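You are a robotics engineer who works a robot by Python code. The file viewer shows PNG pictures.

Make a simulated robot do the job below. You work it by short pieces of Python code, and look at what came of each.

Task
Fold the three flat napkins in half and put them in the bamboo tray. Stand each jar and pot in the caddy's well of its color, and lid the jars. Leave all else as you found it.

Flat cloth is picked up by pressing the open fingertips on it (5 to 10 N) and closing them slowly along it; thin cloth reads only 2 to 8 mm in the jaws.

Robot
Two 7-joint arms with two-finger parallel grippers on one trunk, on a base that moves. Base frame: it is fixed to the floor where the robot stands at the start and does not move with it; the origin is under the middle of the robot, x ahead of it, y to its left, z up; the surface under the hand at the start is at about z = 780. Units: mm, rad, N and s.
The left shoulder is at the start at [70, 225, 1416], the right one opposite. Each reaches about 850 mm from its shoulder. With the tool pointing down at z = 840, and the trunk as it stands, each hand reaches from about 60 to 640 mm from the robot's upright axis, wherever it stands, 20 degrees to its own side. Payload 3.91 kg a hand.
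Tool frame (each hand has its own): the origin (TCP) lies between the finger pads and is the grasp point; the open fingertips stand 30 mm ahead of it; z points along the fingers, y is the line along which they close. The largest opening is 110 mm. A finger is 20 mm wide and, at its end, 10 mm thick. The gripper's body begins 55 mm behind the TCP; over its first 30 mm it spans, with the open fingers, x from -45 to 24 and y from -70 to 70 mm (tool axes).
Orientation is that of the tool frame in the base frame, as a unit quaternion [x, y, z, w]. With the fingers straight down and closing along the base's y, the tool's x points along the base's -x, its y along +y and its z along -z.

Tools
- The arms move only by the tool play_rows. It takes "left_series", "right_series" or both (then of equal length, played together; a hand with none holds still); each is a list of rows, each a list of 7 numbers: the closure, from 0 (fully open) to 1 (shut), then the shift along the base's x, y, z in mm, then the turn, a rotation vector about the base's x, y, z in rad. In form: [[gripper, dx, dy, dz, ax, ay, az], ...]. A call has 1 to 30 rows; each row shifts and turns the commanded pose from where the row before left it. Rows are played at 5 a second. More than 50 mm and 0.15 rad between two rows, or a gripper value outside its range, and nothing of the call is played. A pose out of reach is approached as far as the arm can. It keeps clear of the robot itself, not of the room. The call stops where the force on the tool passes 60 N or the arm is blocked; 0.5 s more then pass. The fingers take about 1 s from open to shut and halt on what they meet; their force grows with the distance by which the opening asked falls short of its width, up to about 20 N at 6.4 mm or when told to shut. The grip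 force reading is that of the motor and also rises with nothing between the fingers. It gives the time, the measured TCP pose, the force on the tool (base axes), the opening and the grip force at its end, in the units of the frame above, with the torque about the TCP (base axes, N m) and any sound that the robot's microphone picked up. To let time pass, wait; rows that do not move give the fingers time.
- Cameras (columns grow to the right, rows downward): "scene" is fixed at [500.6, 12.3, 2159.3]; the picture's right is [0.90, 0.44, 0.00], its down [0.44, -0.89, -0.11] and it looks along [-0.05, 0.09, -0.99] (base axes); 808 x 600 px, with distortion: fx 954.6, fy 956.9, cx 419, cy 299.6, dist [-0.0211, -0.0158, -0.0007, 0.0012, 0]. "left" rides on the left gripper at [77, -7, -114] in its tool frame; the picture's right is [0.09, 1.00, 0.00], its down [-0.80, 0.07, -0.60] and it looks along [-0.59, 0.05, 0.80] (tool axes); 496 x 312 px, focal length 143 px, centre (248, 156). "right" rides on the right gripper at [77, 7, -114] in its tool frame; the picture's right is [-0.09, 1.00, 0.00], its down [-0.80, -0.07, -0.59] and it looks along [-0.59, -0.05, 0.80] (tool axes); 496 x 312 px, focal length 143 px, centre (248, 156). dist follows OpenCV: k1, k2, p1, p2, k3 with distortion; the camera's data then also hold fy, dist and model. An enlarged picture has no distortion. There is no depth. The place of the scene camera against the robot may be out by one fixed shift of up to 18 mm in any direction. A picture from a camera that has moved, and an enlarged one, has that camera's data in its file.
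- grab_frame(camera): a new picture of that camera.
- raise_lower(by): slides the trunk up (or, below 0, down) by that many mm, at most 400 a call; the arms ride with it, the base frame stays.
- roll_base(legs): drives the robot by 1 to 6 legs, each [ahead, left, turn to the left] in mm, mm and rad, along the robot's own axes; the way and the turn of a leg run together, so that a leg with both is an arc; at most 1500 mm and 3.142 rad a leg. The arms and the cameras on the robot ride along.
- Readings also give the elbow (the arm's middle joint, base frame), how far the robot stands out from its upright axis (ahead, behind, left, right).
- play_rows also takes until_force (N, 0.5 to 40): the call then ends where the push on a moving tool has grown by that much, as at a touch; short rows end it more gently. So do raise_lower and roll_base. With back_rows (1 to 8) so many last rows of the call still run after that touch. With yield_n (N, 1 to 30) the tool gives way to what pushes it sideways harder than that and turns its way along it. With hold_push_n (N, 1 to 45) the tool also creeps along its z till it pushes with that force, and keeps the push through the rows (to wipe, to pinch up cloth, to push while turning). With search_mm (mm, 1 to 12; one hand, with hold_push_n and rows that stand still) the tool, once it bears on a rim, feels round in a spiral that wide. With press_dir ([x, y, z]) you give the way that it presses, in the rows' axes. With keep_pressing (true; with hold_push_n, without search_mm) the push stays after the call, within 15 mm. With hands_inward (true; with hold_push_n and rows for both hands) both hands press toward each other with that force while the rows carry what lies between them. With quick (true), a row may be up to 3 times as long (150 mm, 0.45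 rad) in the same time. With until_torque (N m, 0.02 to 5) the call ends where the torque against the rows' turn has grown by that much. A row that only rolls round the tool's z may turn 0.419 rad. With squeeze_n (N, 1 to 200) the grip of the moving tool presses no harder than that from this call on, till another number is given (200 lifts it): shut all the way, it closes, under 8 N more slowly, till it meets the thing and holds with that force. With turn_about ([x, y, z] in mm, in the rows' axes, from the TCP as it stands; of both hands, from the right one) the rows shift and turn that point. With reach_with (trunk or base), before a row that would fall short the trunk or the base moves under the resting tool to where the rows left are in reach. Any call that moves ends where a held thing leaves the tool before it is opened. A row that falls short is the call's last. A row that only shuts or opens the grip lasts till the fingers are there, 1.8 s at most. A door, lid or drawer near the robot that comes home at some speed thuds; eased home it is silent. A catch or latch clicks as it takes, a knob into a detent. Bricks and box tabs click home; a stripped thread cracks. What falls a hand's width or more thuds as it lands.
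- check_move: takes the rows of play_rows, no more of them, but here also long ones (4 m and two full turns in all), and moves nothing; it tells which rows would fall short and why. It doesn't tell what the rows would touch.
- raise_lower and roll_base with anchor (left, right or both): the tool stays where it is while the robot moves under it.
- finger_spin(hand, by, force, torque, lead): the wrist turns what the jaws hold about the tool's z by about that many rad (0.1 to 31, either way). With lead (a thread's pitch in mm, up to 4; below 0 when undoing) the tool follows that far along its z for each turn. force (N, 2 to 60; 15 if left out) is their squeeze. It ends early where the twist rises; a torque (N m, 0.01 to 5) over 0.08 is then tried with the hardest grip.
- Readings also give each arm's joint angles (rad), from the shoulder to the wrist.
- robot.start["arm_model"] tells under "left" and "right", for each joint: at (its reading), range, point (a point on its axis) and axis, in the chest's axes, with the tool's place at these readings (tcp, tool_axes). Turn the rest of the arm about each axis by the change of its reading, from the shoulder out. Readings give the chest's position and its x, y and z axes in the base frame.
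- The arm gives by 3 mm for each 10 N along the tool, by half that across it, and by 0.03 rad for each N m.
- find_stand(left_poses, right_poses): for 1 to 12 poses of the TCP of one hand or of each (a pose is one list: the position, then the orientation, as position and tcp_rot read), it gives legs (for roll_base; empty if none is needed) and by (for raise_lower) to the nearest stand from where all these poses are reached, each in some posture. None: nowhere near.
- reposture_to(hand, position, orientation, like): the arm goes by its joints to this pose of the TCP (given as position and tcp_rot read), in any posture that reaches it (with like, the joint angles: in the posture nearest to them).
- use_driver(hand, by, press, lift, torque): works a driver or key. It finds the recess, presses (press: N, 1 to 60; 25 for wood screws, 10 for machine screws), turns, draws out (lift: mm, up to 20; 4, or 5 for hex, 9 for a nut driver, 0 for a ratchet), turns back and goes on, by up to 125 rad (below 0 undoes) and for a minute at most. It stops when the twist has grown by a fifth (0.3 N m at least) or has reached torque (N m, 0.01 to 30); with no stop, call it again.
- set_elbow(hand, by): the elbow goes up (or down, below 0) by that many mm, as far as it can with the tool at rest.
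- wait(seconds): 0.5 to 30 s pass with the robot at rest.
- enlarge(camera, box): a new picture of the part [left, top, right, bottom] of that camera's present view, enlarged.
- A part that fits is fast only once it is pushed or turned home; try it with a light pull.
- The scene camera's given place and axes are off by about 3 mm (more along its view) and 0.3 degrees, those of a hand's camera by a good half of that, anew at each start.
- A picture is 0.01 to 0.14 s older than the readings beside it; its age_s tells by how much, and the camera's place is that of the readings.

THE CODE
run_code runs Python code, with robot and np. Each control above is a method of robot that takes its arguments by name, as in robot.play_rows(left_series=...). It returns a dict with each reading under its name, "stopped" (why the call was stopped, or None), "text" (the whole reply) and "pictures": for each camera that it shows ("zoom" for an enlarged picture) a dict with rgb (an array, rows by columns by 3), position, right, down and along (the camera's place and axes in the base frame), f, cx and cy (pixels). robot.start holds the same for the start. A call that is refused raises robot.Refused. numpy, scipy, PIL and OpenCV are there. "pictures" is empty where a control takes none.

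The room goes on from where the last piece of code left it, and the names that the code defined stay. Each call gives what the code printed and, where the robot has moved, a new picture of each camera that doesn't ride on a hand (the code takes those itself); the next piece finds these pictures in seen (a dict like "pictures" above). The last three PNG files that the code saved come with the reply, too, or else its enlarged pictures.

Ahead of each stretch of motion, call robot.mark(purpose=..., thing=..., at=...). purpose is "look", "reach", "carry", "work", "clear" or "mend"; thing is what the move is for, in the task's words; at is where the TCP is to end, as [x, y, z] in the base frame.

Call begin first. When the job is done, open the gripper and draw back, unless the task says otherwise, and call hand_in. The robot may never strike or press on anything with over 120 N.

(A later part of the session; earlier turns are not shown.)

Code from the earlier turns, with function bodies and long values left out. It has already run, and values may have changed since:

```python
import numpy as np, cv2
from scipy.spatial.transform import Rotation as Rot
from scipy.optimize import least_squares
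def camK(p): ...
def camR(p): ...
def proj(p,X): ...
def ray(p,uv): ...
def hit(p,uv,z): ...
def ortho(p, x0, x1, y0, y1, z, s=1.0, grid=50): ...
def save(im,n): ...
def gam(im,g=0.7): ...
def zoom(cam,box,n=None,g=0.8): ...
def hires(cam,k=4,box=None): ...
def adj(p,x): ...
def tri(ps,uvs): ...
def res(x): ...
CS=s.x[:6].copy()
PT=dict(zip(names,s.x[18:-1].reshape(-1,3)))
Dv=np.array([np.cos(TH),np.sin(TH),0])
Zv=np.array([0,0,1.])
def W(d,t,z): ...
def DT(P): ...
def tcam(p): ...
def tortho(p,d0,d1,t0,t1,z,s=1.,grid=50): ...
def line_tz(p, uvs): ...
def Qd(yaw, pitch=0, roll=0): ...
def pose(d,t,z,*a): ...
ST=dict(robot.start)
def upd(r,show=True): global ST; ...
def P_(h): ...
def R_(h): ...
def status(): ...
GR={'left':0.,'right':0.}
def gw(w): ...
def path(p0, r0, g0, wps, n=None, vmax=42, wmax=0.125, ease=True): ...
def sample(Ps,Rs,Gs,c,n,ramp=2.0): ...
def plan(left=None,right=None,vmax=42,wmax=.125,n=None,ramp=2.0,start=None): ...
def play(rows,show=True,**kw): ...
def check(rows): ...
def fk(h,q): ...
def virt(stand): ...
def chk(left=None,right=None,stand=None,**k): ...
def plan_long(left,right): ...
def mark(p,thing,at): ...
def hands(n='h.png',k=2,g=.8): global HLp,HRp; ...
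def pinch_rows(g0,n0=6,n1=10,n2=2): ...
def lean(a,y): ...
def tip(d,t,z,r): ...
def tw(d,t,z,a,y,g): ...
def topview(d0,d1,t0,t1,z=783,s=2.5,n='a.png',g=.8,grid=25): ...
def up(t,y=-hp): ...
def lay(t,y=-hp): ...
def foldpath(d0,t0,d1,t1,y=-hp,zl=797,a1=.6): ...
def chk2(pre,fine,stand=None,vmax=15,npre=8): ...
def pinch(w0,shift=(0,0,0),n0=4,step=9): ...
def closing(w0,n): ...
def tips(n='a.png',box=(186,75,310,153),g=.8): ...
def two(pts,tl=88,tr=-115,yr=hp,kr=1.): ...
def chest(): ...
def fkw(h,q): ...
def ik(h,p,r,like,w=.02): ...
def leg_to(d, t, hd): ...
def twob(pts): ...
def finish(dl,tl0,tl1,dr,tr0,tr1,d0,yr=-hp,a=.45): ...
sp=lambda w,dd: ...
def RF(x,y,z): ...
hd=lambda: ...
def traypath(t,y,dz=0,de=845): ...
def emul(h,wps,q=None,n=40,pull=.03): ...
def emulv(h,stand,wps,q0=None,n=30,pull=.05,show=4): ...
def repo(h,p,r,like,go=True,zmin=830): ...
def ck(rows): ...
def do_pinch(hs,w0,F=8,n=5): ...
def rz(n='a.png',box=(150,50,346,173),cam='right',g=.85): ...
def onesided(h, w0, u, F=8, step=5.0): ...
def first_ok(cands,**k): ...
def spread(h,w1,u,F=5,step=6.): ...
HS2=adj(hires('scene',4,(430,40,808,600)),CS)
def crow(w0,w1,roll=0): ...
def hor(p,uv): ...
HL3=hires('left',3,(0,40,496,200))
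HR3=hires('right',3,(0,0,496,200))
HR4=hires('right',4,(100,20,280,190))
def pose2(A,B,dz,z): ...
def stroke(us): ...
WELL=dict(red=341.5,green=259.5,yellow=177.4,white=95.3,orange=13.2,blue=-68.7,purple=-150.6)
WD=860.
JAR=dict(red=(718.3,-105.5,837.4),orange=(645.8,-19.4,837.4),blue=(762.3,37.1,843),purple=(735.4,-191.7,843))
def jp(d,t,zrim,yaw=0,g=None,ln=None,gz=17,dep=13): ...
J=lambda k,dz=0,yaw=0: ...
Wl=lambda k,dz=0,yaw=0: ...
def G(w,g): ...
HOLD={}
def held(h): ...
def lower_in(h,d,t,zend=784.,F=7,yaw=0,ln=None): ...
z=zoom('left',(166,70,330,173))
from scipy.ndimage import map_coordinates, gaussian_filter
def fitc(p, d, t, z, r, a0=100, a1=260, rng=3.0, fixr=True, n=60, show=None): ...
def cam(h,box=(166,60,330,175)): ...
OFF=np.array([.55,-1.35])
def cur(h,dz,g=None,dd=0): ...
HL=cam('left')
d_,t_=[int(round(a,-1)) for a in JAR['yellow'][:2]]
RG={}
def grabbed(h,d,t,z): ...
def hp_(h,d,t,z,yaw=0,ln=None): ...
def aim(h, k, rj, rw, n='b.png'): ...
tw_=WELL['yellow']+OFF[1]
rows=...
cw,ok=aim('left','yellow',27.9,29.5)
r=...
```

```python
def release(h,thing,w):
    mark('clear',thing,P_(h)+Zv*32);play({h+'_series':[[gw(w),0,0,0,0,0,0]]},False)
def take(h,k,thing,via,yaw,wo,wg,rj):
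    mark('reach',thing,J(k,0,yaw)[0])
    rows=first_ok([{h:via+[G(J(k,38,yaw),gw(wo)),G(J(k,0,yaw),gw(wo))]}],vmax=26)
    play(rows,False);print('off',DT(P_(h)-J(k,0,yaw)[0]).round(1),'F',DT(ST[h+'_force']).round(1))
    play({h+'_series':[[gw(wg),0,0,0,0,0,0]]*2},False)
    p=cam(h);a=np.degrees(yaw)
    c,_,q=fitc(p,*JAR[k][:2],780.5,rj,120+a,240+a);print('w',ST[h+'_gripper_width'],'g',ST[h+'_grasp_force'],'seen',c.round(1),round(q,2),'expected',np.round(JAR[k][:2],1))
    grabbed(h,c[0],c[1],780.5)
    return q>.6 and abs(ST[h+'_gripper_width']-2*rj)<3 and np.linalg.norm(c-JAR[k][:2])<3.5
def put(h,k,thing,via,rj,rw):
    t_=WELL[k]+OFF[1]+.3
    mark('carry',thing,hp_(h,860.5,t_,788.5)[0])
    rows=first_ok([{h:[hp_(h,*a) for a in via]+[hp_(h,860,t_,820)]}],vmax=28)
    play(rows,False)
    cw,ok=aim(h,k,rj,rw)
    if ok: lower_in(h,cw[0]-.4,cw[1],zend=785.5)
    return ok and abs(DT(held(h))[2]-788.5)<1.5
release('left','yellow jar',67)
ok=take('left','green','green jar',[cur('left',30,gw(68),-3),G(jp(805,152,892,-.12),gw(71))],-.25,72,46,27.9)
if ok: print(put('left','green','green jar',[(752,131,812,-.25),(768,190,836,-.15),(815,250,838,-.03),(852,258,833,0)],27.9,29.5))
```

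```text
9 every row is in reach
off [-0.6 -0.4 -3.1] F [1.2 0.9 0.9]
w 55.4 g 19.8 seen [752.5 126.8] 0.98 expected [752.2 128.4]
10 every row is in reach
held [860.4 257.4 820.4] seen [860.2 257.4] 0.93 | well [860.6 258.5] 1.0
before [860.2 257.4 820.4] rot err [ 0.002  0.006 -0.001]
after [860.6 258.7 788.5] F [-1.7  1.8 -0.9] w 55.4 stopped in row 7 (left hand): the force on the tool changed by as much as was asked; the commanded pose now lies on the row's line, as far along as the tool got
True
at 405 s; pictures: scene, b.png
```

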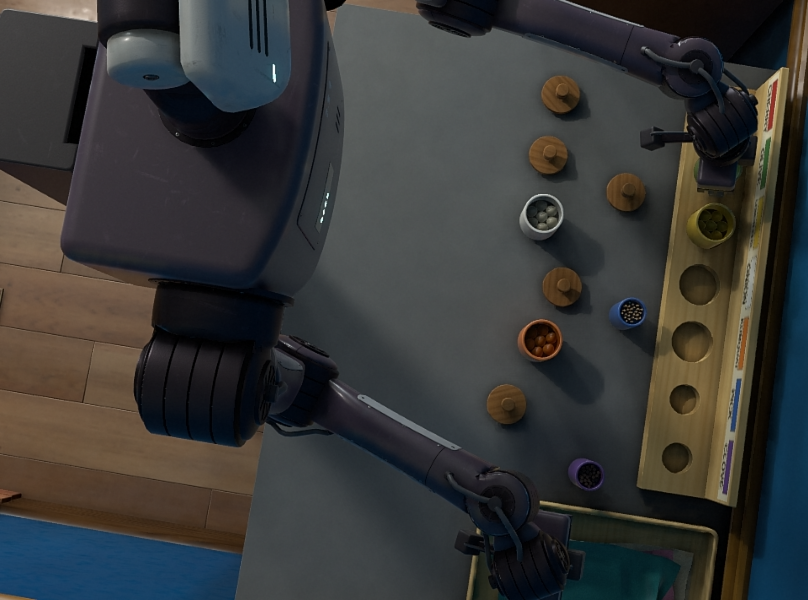

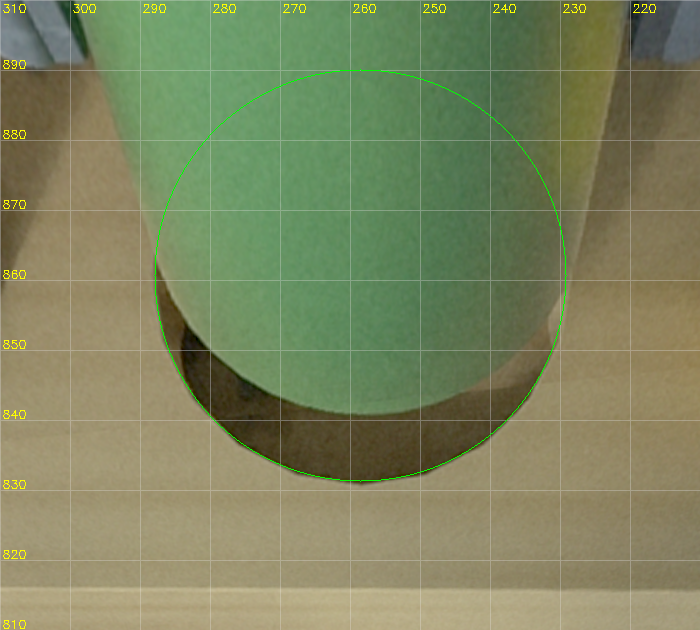

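```python
SLACK={'left':0.,'right':0.}
_li=lower_in
def lower_in(h,d,t,zend=784.,**k):
    r=_li(h,d,t,zend,**k);SLACK[h]=0. if r['stopped'] else float(DT(held(h))[2]-zend);return r
def release(h,thing,w):
    mark('clear',thing,P_(h)+Zv*32)
    play({h+'_series':([[GR[h],0,0,SLACK[h],0,0,0]] if SLACK[h]>.5 else [])+[[gw(w),0,0,0,0,0,0]]},False);SLACK[h]=0.
release('left','green jar',67)
ok=take('left','white','white jar',[cur('left',33,gw(68),-3),G(jp(800,243,893,-.08),gw(71)),G(jp(690,185,888,-.27),gw(72))],-.35,72,46,27.9)
if ok: print(put('left','white','white jar',[(630,153,812,-.35),(710,128,836,-.22),(815,100,838,-.05),(852,95,833,0)],27.9,29.5))
```

```text
14 every row is in reach
off [-1.2 -0.3 -0.1] F [0.4 1.3 0.8]
w 55.4 g 19.5 seen [624.3 154. ] 1.0 expected [623.6 154.4]
12 every row is in reach
held [860.4  94.  819.5] seen [860.3  94. ] 1.0 | well [860.3  94.8] 1.0
before [860.3  94.  819.5] rot err [0.002 0.006 0.002]
after [860.2  94.7 788.5] F [-1.7  3.7  5.6] w 55.4 None
True
at 416 s; pictures: scene, b.png
```

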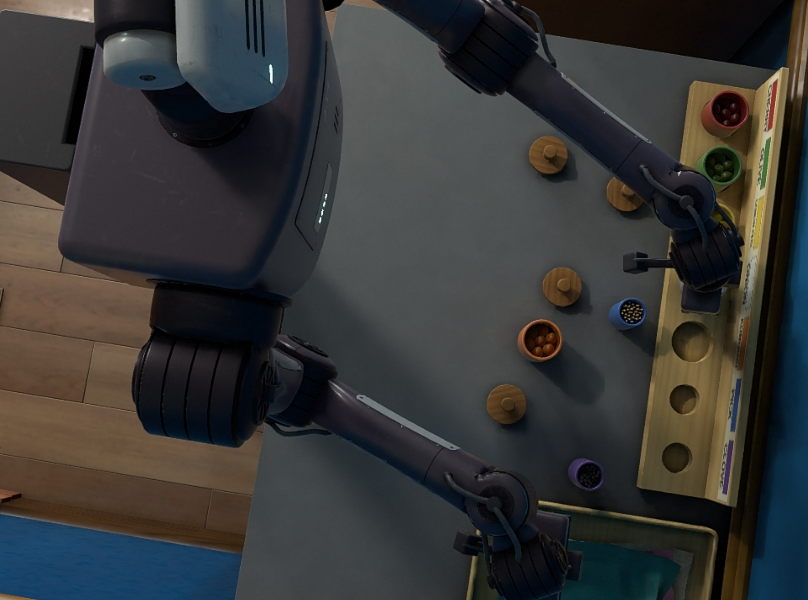

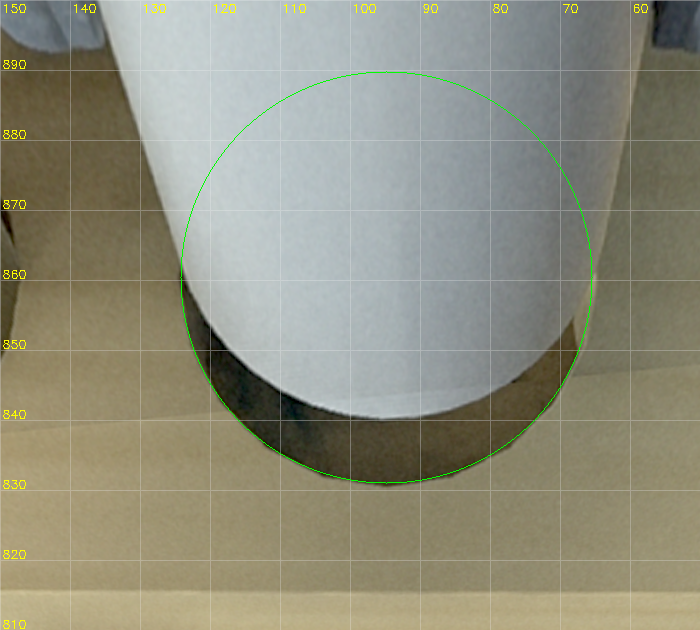

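```python
LID={k:DT(PT['lid'+k]) for k in 'ABCDE'};print({k:a.round(1) for k,a in LID.items()})
release('left','white jar',67)
mark('reach','purple pot',J('purple')[0])
rows=first_ok([dict(left=[cur('left',33,gw(68),-3),G(jp(795,150,893,-.05),gw(55)),G(jp(740.5,214,868,-.1),gw(38))],
                    right=[G(jp(715,-230,897,0),gw(56)),G(J('purple',38),gw(56)),G(J('purple',0),gw(56))])],vmax=26)
play(rows,False);h='right';k='purple'
print('off',DT(P_(h)-J(k,0,0)[0]).round(1),'F',DT(ST[h+'_force']).round(1))
play({h+'_series':[[gw(30),0,0,0,0,0,0]]*2})
p=cam(h);print(fitc(p,*JAR[k][:2],780.5,20,120,240),fitc(p,*JAR[k][:2],844,20,-60,60))
save(gam(np.hstack([tortho(p,700,780,-230,-150,844,8,10),tortho(p,700,780,-230,-150,780.5,8,10)]),.55),'b.png')
HLc=cam('left');save(gam(cv2.resize(HLc['rgb'],None,fx=1.8,fy=1.8,interpolation=cv2.INTER_CUBIC),.7),'a.png')
```

```text
{'A': array([626.7, 344. , 813.4]), 'B': array([621.8, 251.4, 811. ]), 'C': array([740.4, 214.8, 810.9]), 'D': array([668.5,  63.6, 811.7]), 'E': array([ 613.8, -113.6,  812. ])}
11 every row is in reach
off [-0.1 -0.5  0.4] F [ 0.9  1.  -0.4]
t 421.7 stopped None base dt [228.  83.] head -0.0 chest z 1317.9
  left [734.9 214.3 871. ] yaw -5.7 z [ 0.296 -0.032 -0.955] w 37.7 g 0.1 F [-0.6  2.8  0.1] elb [ 367.  356. 1029.] q [ 0.17  0.17 -0.25  1.62 -0.88 -1.36  1.05]
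  right [ 730.6 -192.5  847.7] yaw -0.1 z [ 0.3   -0.001 -0.954] w 39.1 g 18.8 F [ 2.5 -1.   0.8] elb [ 328. -100. 1021.] q [ 0.03 -0.15  0.17  1.66  0.43 -1.34 -0.62]
(array([ 737.2489406 , -191.48760837]), 20, 0.9666666666666667) (array([ 736.5648401 , -191.87251548]), 20, 0.9833333333333333)
at 422 s; pictures: scene, b.png, a.png
```

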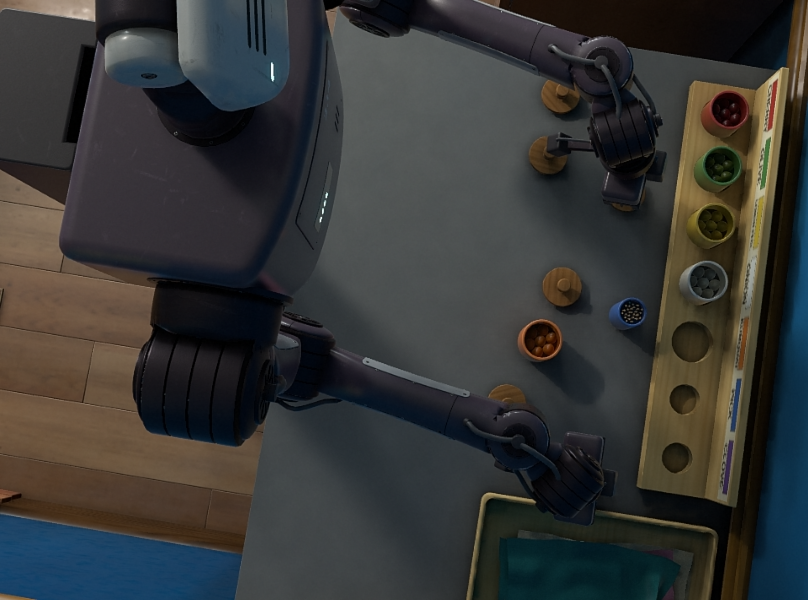

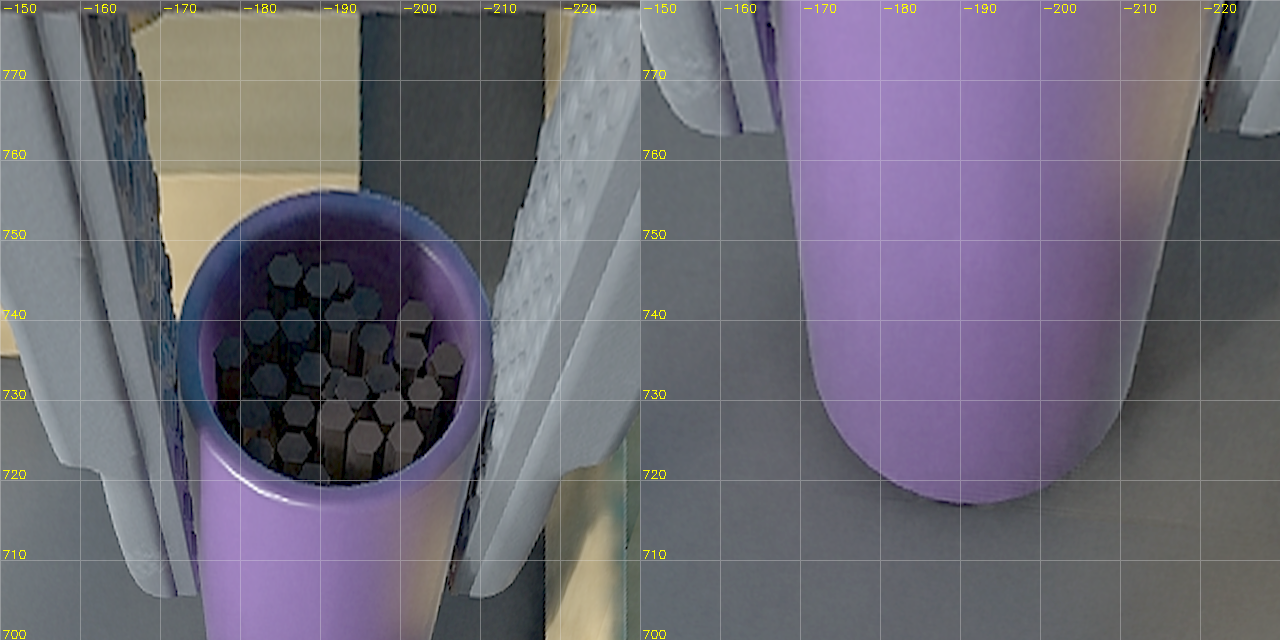

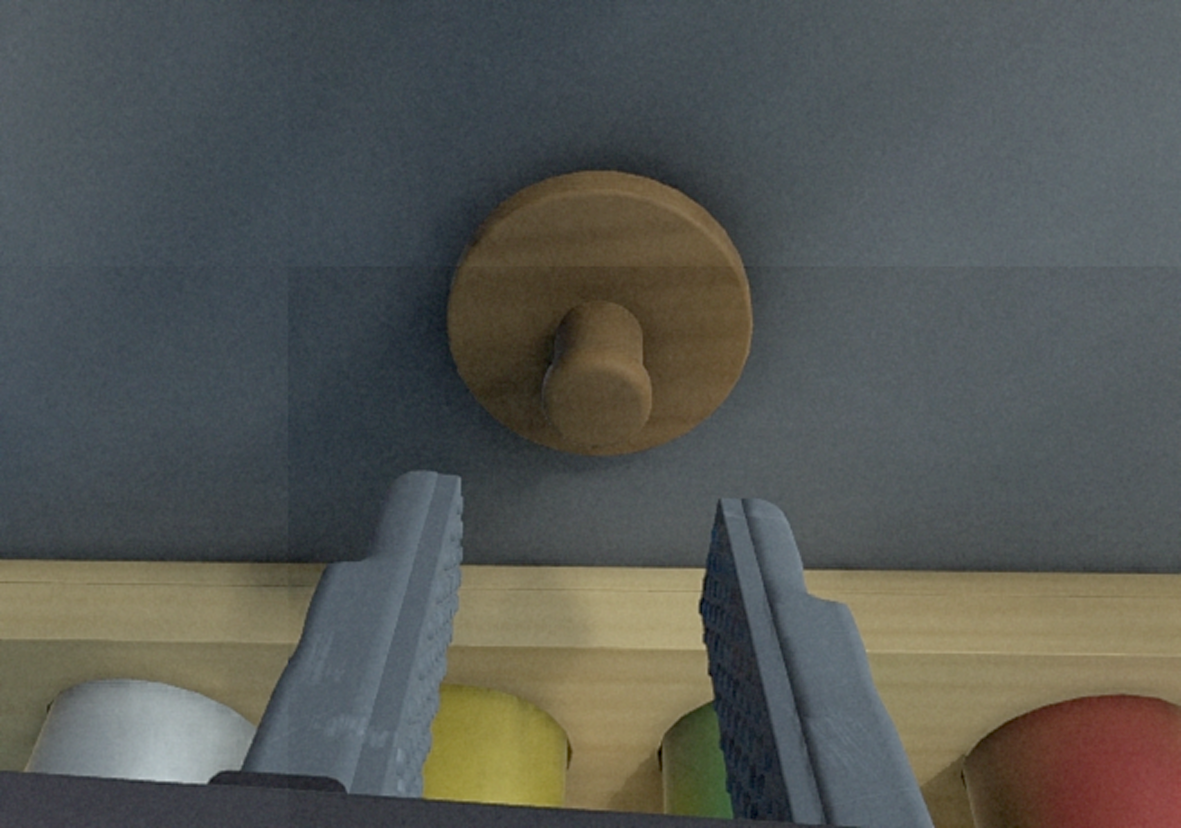

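```python
grabbed('right',737.2,-191.5,780.5)
OFFL=OFF.copy();OFF=np.array([1.0,-.3])
print(put('right','purple','purple pot',[(739,-191,812),(790,-172,832),(850,-153,831)],19.9,21.5))
```

```text
8 every row is in reach
held [ 859.8 -151.6  819.7] seen [ 859.8 -151.6] 1.0 | well [ 860.  -150.2] 1.0
before [ 859.8 -151.6  819.7] rot err [ 0.001 -0.002 -0.006]
after [ 860.  -149.8  788.3] F [3.5 1.1 5.2] w 39.1 None
True
at 426 s; pictures: scene, b.png
```

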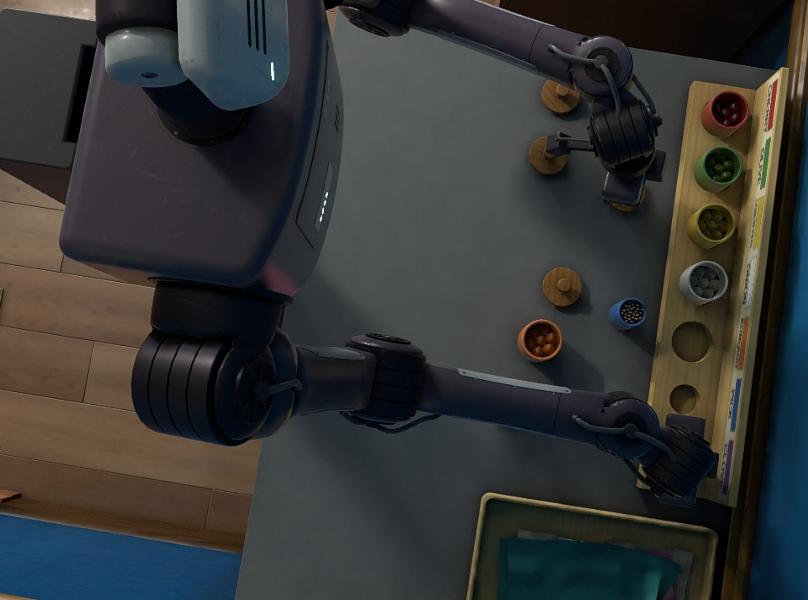

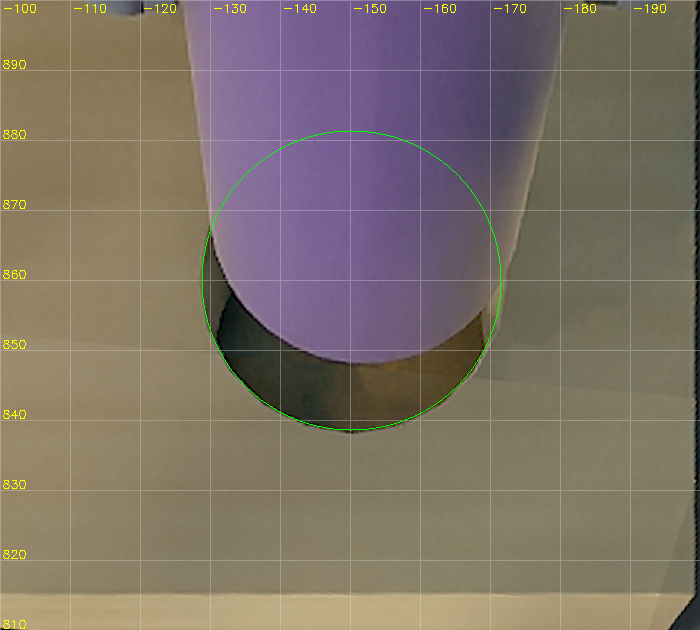

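```python
JAR['blue']=(763.2,36.8,843.6);JAR['orange']=(646.8,-19.6,838)
release('right','purple pot',52)
ok=take('right','blue','blue pot',[cur('right',33,gw(53),-3),G(jp(815,-90,899,.05),gw(55)),G(jp(772,12,893,.17),gw(56))],.2,56,30,19.9)
if ok: print(put('right','blue','blue pot',[(764,35,812,.2),(800,-15,832,.12),(850,-62,831,0)],19.9,21.5))
```

```text
13 every row is in reach
off [-0.6  0.4 -0.1] F [ 2.6 -0.4  0.5]
w 39.1 g 17.7 seen [763.8  38.1] 0.9 expected [763.2  36.8]
8 every row is in reach
held [861.3 -69.3 819.7] seen [860.9 -69.2] 1.0 | well [860.3 -68. ] 1.0
before [860.9 -69.2 819.7] rot err [ 0.002  0.008 -0.   ]
after [859.8 -67.9 788.5] F [ 3.1 -1.6  5. ] w 39.1 None
True
at 435 s; pictures: scene, b.png
```

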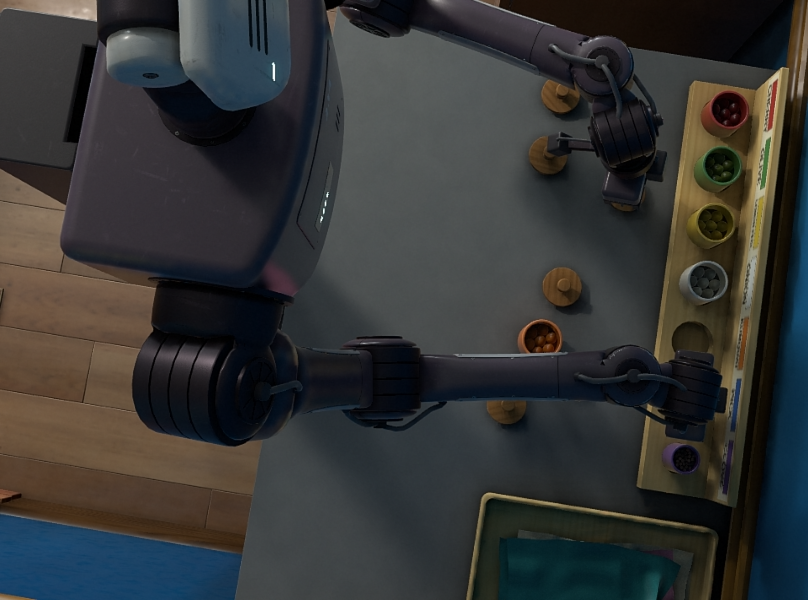

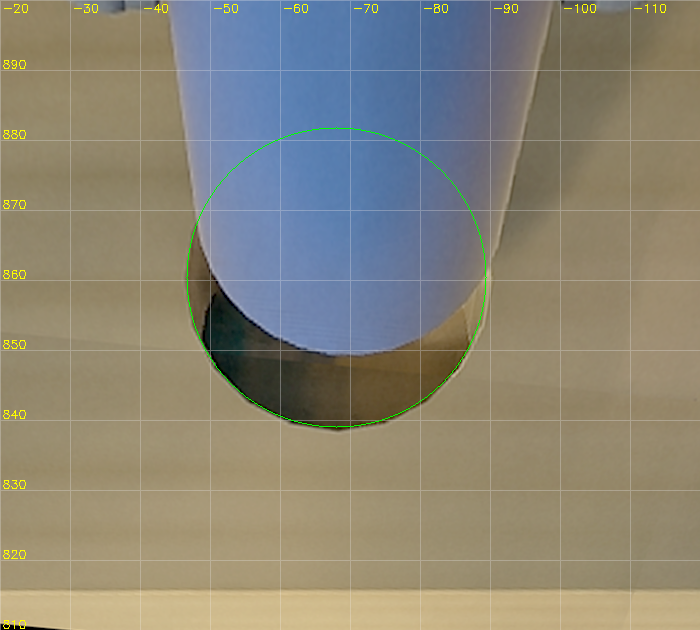

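```python
OFF=np.array([.6,.3])
release('right','blue pot',52)
ok=take('right','orange','orange jar',[cur('right',33,gw(54),-3),G(jp(800,-58,897,.05),gw(64)),G(jp(700,-32,887,.17),gw(72))],.2,72,46,27.9)
if ok: print(put('right','orange','orange jar',[(652,-18,812,.2),(730,-5,836,.13),(820,9,837,.03),(852,13,832,0)],27.9,29.5))
```

```text
13 every row is in reach
off [-0.2  0.2  0.5] F [-0.6  0.4 -0.2]
w 55.7 g 19.3 seen [647.4 -18.4] 1.0 expected [646.8 -19.6]
11 every row is in reach
held [860.6  14.9 820.1] seen [860.5  14.8] 1.0 | well [860.4  13.8] 1.0
before [860.5  14.8 820.1] rot err [-0.004 -0.001 -0.004]
after [860.5  13.1 788.5] F [ 2.5 -0.4  4.6] w 55.7 None
True
at 445 s; pictures: scene, b.png
```

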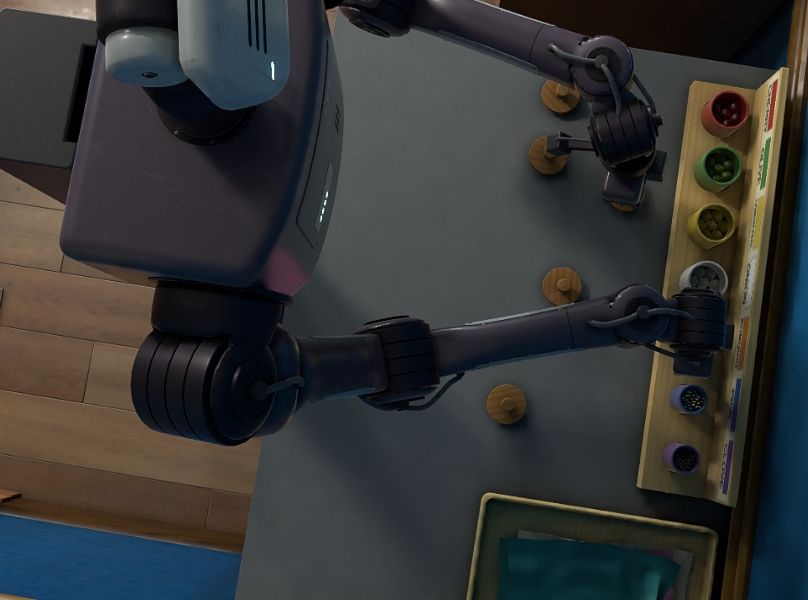

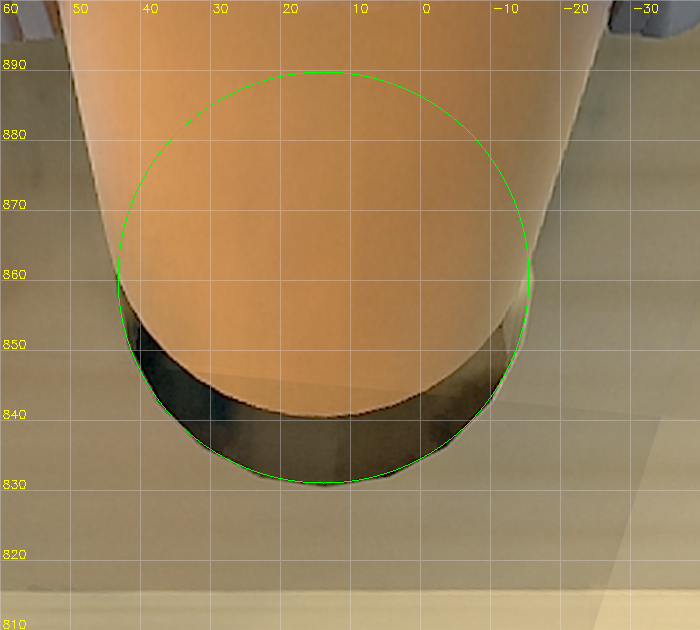

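```python
HLc=hires('left',6,(200,75,290,150))
S=HS2
def both(k,pc,z,r,a0,a1,fixr=False):
    return [np.round(np.r_[x[0],x[1],x[2]],2) for x in(fitc(S,*LID[k][:2],z,r,a0,a1,2.5,fixr),fitc(pc,LID[k][0]+1,LID[k][1]-1,z,r,a0,a1,2.5,fixr))]
for z in(790,792,794,796): print('disc top',z,both('C',HLc,z,28,-100,100))
for z in(809,811,813): print('knob top',z,both('C',HLc,z,9.3,-100,100))
save(gam(np.hstack([tortho(HLc,700,780,175,255,793,10,10),tortho(HLc,700,780,175,255,811,10,10)]),.6),'a.png')
# oblique views
def crop(p,X,s=70,k=4):
    uv=proj(p,X)[0].astype(int);return cv2.resize(p['rgb'][max(0,uv[1]-s):uv[1]+s,max(0,uv[0]-s):uv[0]+s],(2*s*k,2*s*k),interpolation=cv2.INTER_CUBIC)
ims=[]
for p,k in((HR4,'E'),(HR3,'D'),(HL3,'A')):
    try: ims.append(crop(p,W(LID[k][0],LID[k][1],795),90,3))
    except Exception as e: print(k,e)
save(gam(np.hstack(ims),.55),'b.png')
```

```text
disc top 790 [array([741.82, 215.19,  27.77,   0.88]), array([743.45, 214.  ,  28.35,   0.98])]
disc top 792 [array([741.46, 214.68,  27.73,   0.88]), array([742.06, 214.06,  28.02,   0.98])]
disc top 794 [array([741.08, 214.18,  27.68,   0.88]), array([740.67, 214.12,  27.69,   0.98])]
disc top 796 [array([740.71, 213.67,  27.65,   0.88]), array([739.32, 214.18,  27.34,   0.98])]
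knob top 809 [array([7.4092e+02, 2.1564e+02, 9.0900e+00, 7.2000e-01]), array([7.4425e+02, 2.1454e+02, 9.0100e+00, 7.2000e-01])]
knob top 811 [array([740.57, 215.15,   9.03,   0.77]), array([7.4276e+02, 2.1457e+02, 8.8400e+00, 7.2000e-01])]
knob top 813 [array([740.25, 214.64,   8.98,   0.78]), array([741.25, 214.67,   8.67,   0.78])]
at 445 s; pictures: a.png, b.png
```

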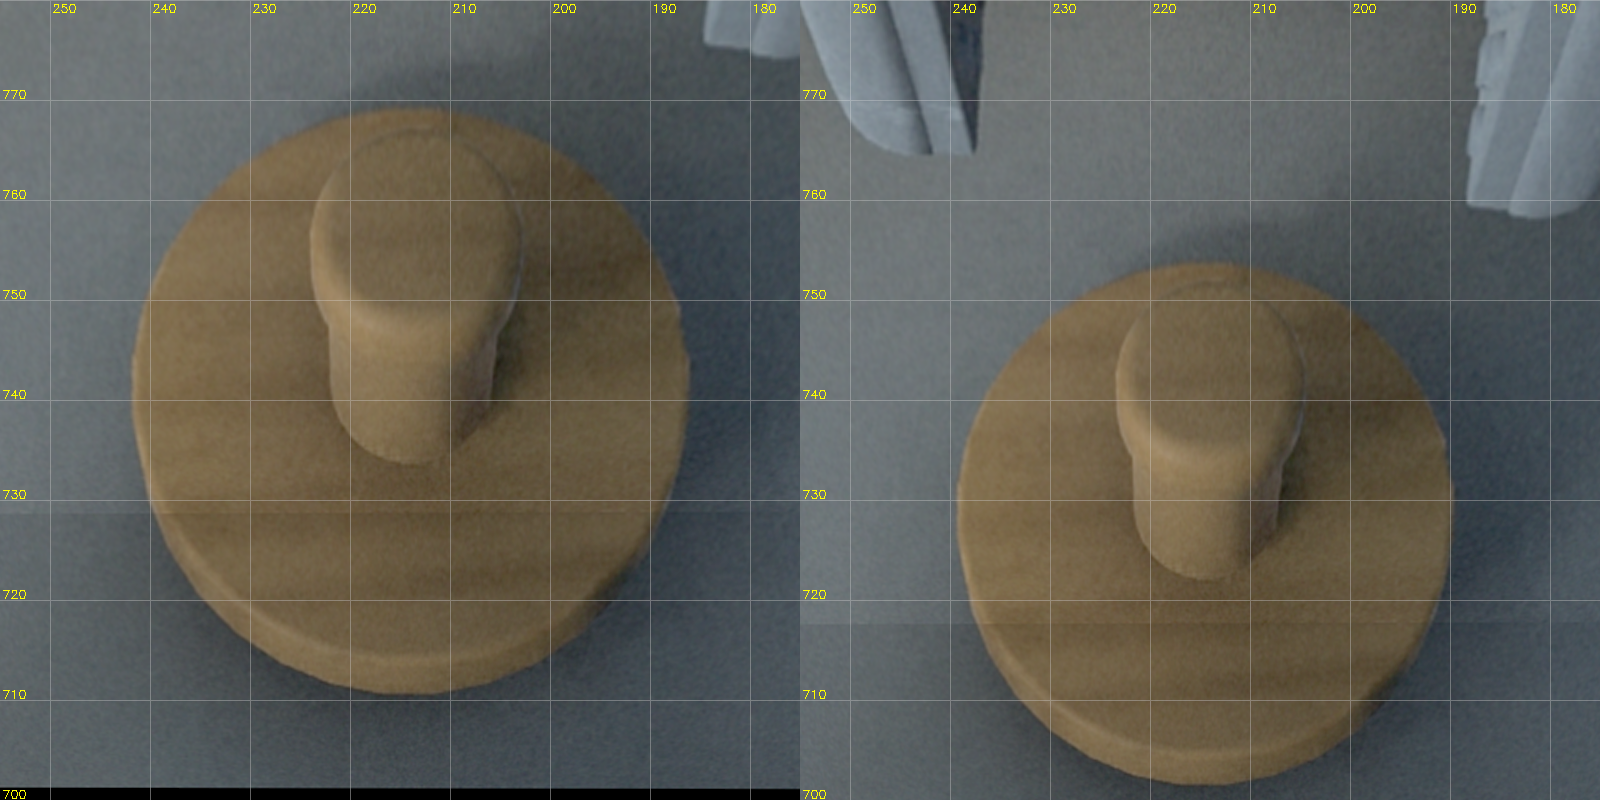

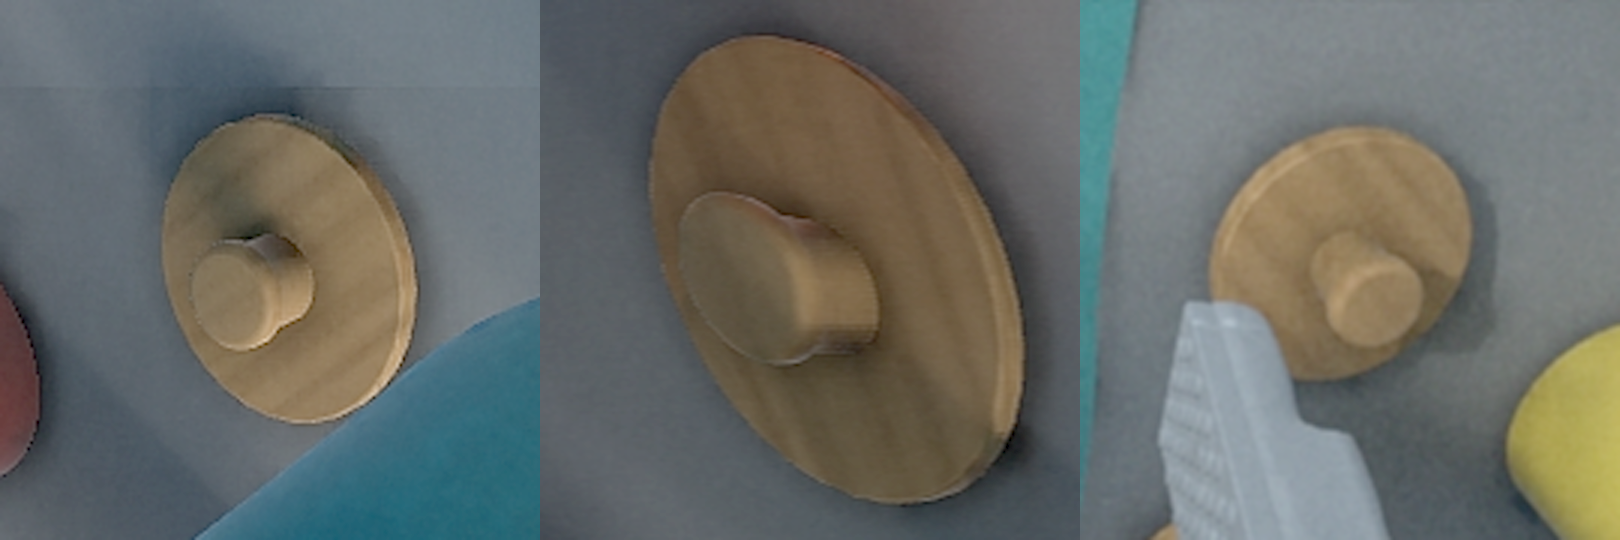

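```python
LL=.15
def lp(d,t,z0,yaw=0,g=None,ln=None):
    # pose for a lid whose underside (plug bottom) is at z0: tips 16.5 above it, the knob's axis through the pads
    r=Qd(yaw,LL if ln is None else ln);return (W(d,t,z0+16.5+10)-r.apply([0,0,20]),r,g)
for k in LID:
    c,_,q=fitc(HS2,*LID[k][:2],793,27.7,-100,100);print(k,c.round(1),q);LID[k]=np.array([c[0],c[1],793])
for h,l,k,y in(('left','C','yellow',-.1),('left','B','green',-.1),('left','A','red',0),('left','C','white',-.1),('right','E','orange',.1),('right','D','white',.35),('left','D','white',-.45)):
    d,t=LID[l][:2];print(h,l,k,end=' ')
    chk2({h:[lp(d,t,815,y,1)]},{h:[lp(d,t,780.5,y,1),lp(d+10,t,805,y,1),lp((d+790)/2,(t+WELL[k])/2,845,y/2,1),lp(815,WELL[k],866,y/3,1),lp(860,WELL[k],862,y/3,1),lp(860,WELL[k],835,y/3,1)]},None,vmax=40,npre=14)
```

```text
A [627.  344.1] 0.7333333333333333
B [621.9 251.3] 0.7666666666666667
C [741.3 214.4] 0.8833333333333333
D [669.2  63.5] 0.8333333333333334
E [ 615.1 -114.1] 0.9333333333333333
left C yellow 22 every row is in reach
left B green 24 every row is in reach
left A red 24 every row is in reach
left C white 23 left hand would fall short: row 20, 21 (row 20: the arm would meet the other arm; short by 11.0 mm and 0.0 rad; the last pose is in reach with the trunk moved by -150.0 mm)
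right E orange 25 every row is in reach
right D white 23 every row is in reach
left D white 23 left hand would fall short: row 18, 19, 20, 21, 22 (row 18: the arm would meet the other arm; short by 34.0 mm and 0.105 rad; the last pose is in reach with the trunk moved by -150.0 mm)
at 445 s; pictures: scene
```

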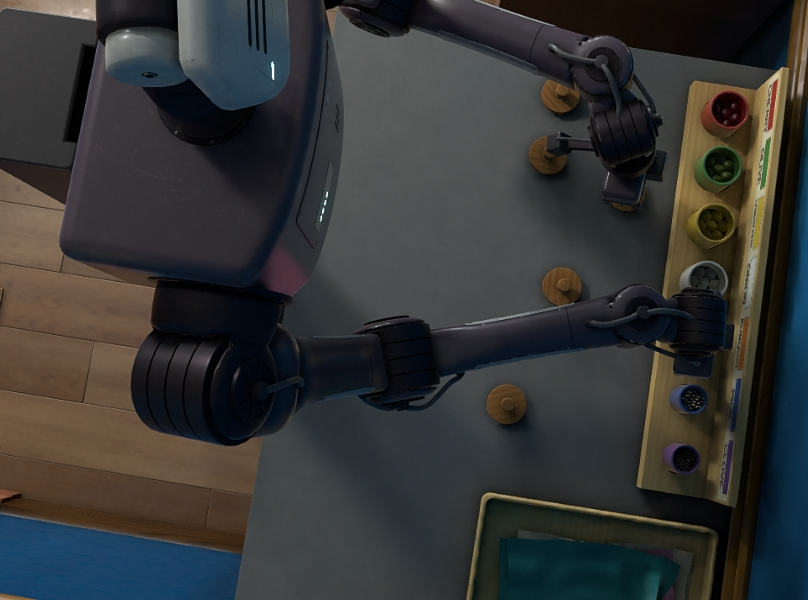

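```python
release('right','orange jar',67)
wC=lp(741.3,214.1,780.5,-.1,gw(36))
mark('reach','lid',wC[0])
rows=first_ok([dict(right=[cur('right',33,gw(68),-3),G(jp(790,-15,892,.03),gw(55)),G(jp(690,-85,875,.06),gw(40)),lp(616,-113.5,808,.1,gw(36))])],vmax=30)
n=len(rows['right_series'])
rows.update(plan(left=[lp(741.3,214.1,805,-.1,gw(36)),wC],n=n))
print(ck(rows))
play(rows,False);print('off',DT(P_('left')-wC[0]).round(1),'F',DT(ST['left_force']).round(1))
play({'left_series':[[gw(9),0,0,0,0,0,0]]*2})
p=cam('left',(190,70,310,160))
print(fitc(p,741.3,214.1,787,27.9,125,235),fitc(p,741.3,214.1,793,27.9,-60,60))
save(gam(cv2.resize(p['rgb'],None,fx=2.2,fy=2.2,interpolation=cv2.INTER_CUBIC),.6),'a.png')
HS3=adj(hires('scene',5,(660,70,770,500)),CS)
JP={}
for k in('red','green','yellow','white','orange'):
    c,r_,q=fitc(HS3,WD,WELL[k],845.4,27.9,-30,130,3);c2,r2,q2=fitc(HS3,WD,WELL[k],845.4,24.8,150,280,2.2)
    JP[k]=c;print(k,(c-[WD,WELL[k]]).round(2),round(q,2),(c2-[WD,WELL[k]]).round(2),round(q2,2))
save(gam(tortho(HS3,810,910,-30,385,845.4,4.5,10),.6),'b.png')
```

```text
12 every row is in reach
every row is in reach
off [-0.3 -0.4  0.3] F [ 0.5  1.6 -0.1]
t 449.7 stopped None base dt [228.  83.] head -0.0 chest z 1317.8
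  left [738.2 213.9 826.2] yaw -5.8 z [ 0.143 -0.015 -0.99 ] w 16.3 g 13.9 F [ 0.8  1.3 -0.3] elb [ 392.  337. 1033.] q [ 0.25  0.1  -0.23  1.38 -0.88 -1.39  0.99]
  right [ 613.  -114.4  855.3] yaw 5.8 z [ 0.146  0.016 -0.989] w 37.5 g 0.1 F [ 1.2 -0.3  2.1] elb [ 225. -149. 1027.] q [-0.31  0.04 -0.13  1.99  0.24 -1.53 -0.2 ]
(array([741.52612151, 213.04375779]), 27.9, 0.9166666666666666) (array([741.22121256, 215.13887472]), 27.9, 0.3333333333333333)
red [-0.39 -0.81] 0.87 [-0.04 -0.59] 0.95
green [-0.65  0.02] 0.98 [-0.4   0.43] 0.98
yellow [-3.29 -0.91] 0.62 [0.29 0.55] 1.0
white [-0.96  0.25] 0.98 [-0.63  0.37] 1.0
orange [-1.12 -0.77] 0.67 [-0.89 -0.14] 0.98
at 450 s; pictures: scene, a.png, b.png
```

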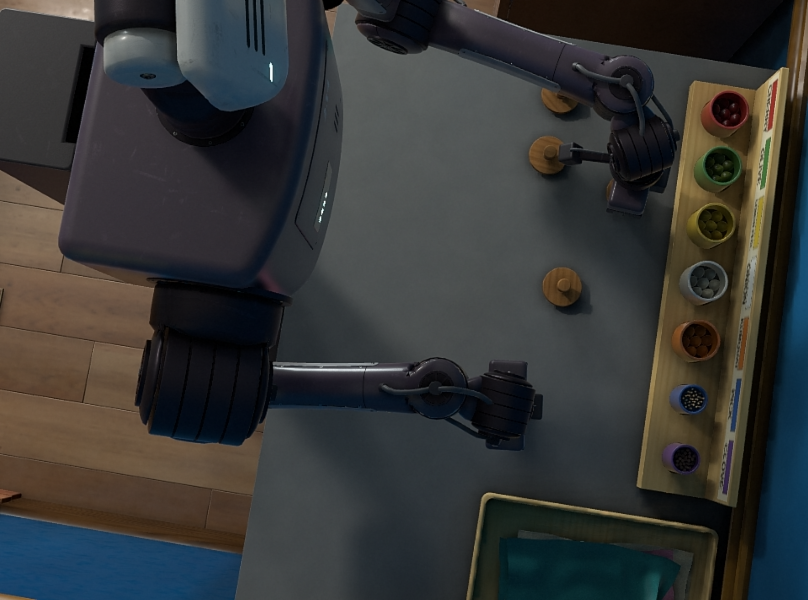

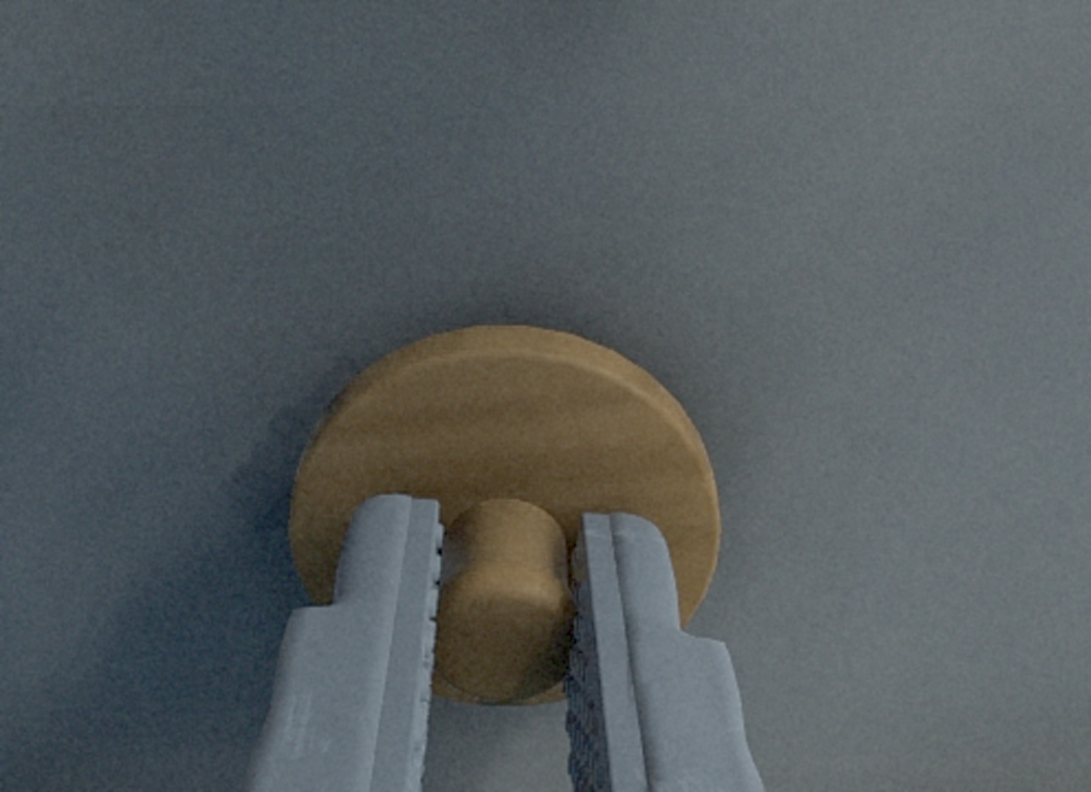

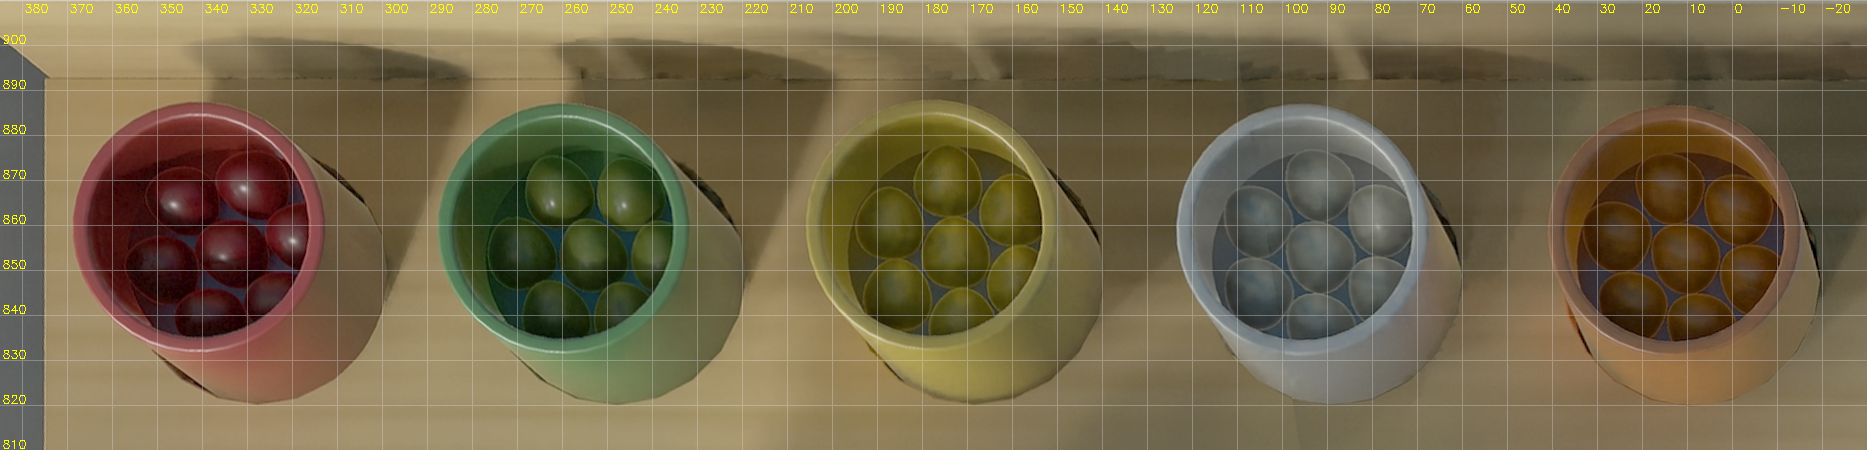

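```python
def aim_lid(h,k,guess,n='b.png'):
    p=cam(h,(180,60,320,170));b=DT(held(h))
    cl,_,ql=fitc(p,b[0],b[1],b[2]+6.5,27.9,130,230,rng=1.5)
    cj,_,qj=fitc(p,guess[0],guess[1],846.5,24.8,140,220,rng=2)
    print('held',b.round(1),'seen',cl.round(1),round(ql,2),'| jar',cj.round(1),round(qj,2),'guess',np.round(guess,1))
    t_=int(round(WELL[k],-1))
    im=gam(tortho(p,810,900,t_-50,t_+50,846.5,7,10),.6).copy()
    cv2.circle(im,(int((t_+50-cj[1])*7),int((900-cj[0])*7)),int(24.8*7),(0,255,0),1)
    save(np.hstack([im,gam(tortho(p,810,900,t_-50,t_+50,b[2]+6.5,7,10),.6)]),n)
    return cl,ql,cj,qj
grabbed('left',741.5,213.1,780.5);GR['left']=1.
gy=(860.3,176.9)
mark('carry','lid',hp_('left',*gy,840)[0])
rows=first_ok([dict(left=[hp_('left',745,213,815,-.1),hp_('left',785,196,860,-.07),hp_('left',835,180,869,-.04),hp_('left',*gy,864,-.03)])],vmax=28)
play(rows)
print(aim_lid('left','yellow',gy))
```

```text
8 every row is in reach
t 451.9 stopped None base dt [228.  83.] head -0.0 chest z 1317.9
  left [857.2 176.8 910.2] yaw -1.7 z [ 0.141 -0.001 -0.99 ] w 16.3 g 13.7 F [-0.4  1.8  0.5] elb [ 502.  290. 1097.] q [ 0.68 -0.05 -0.2   0.98 -0.75 -1.49  0.91]
  right [ 612.7 -114.7  854.8] yaw 5.8 z [ 0.146  0.016 -0.989] w 37.5 g 0.1 F [ 1.7 -0.3  2.1] elb [ 224. -149. 1027.] q [-0.32  0.04 -0.13  1.99  0.24 -1.52 -0.2 ]
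held [860.4 176.4 864.5] seen [860.4 176.2] 0.97 | jar [860.4 176.7] 1.0 guess [860.3 176.9]
(array([860.3527277 , 176.17375369]), 0.9666666666666667, array([860.36608134, 176.72844975]), 1.0)
at 452 s; pictures: scene, b.png
```

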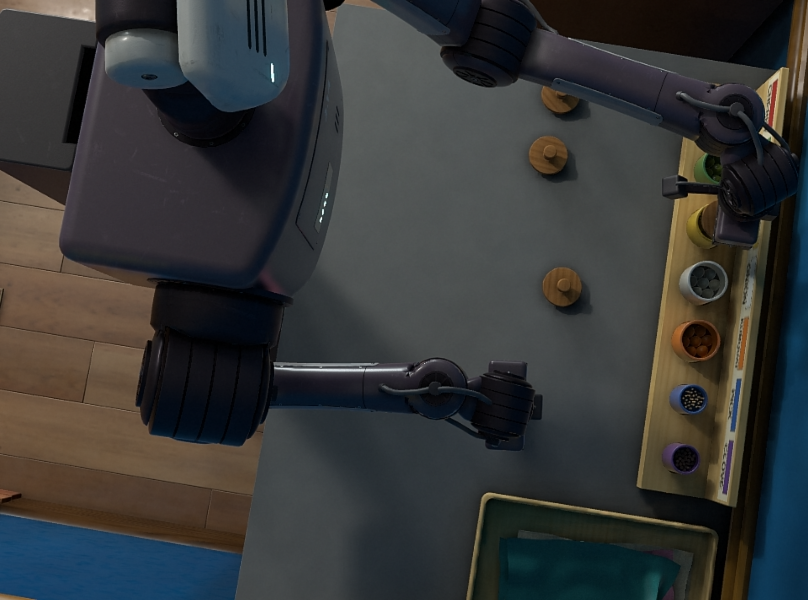

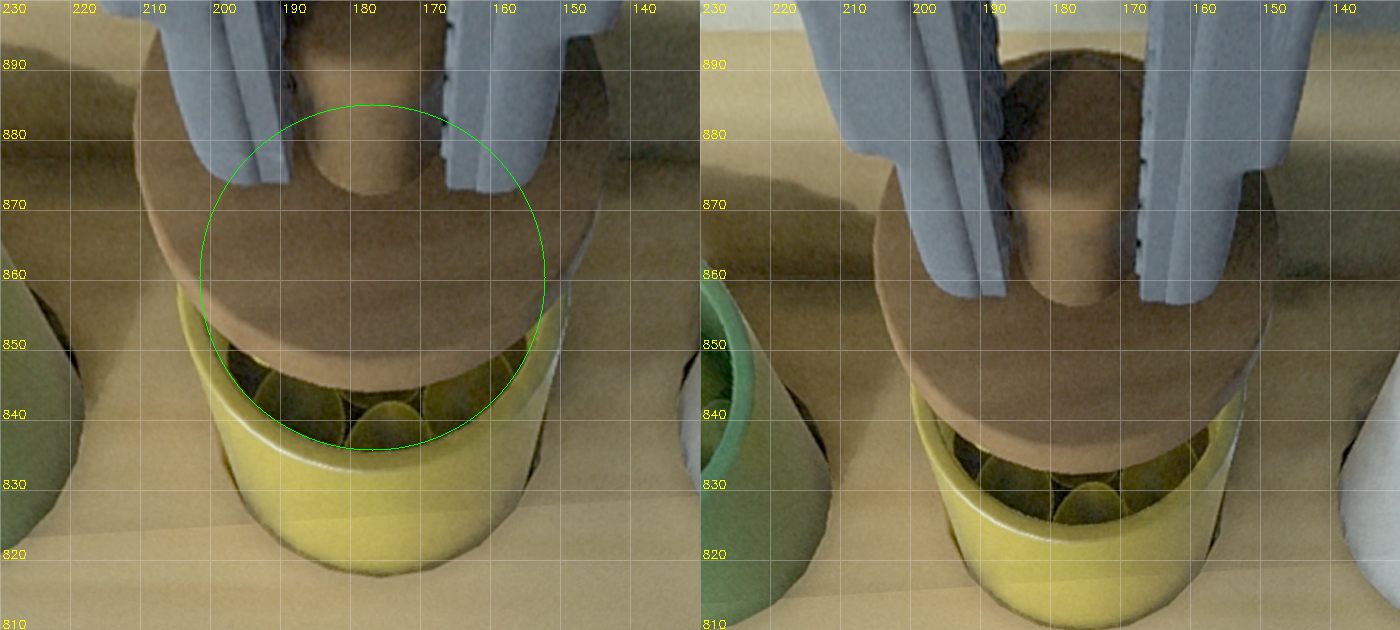

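```python
r=lower_in('left',860.2,176.9,zend=836.,F=7,yaw=-.03)
print([l for l in r['text'].split('\n') if 'sound' in l or 'heard' in l or 'click' in l], {k:v for k,v in r.items() if 'sound' in k})
z=zoom('left',(196,85,300,150));save(gam(cv2.resize(z['rgb'],None,fx=2.5,fy=2.5,interpolation=cv2.INTER_CUBIC),.6),'z.png')
```

```text
before [860.4 176.4 864.5] rot err [-0.003 -0.003 -0.001]
after [861.4 177.3 841.3] F [0.9 3.  2.6] w 16.3 stopped in row 6 (left hand): the force on the tool changed by as much as was asked; the commanded pose now lies on the row's line, as far along as the tool got
[] {}
at 454 s; pictures: scene, z.png
```

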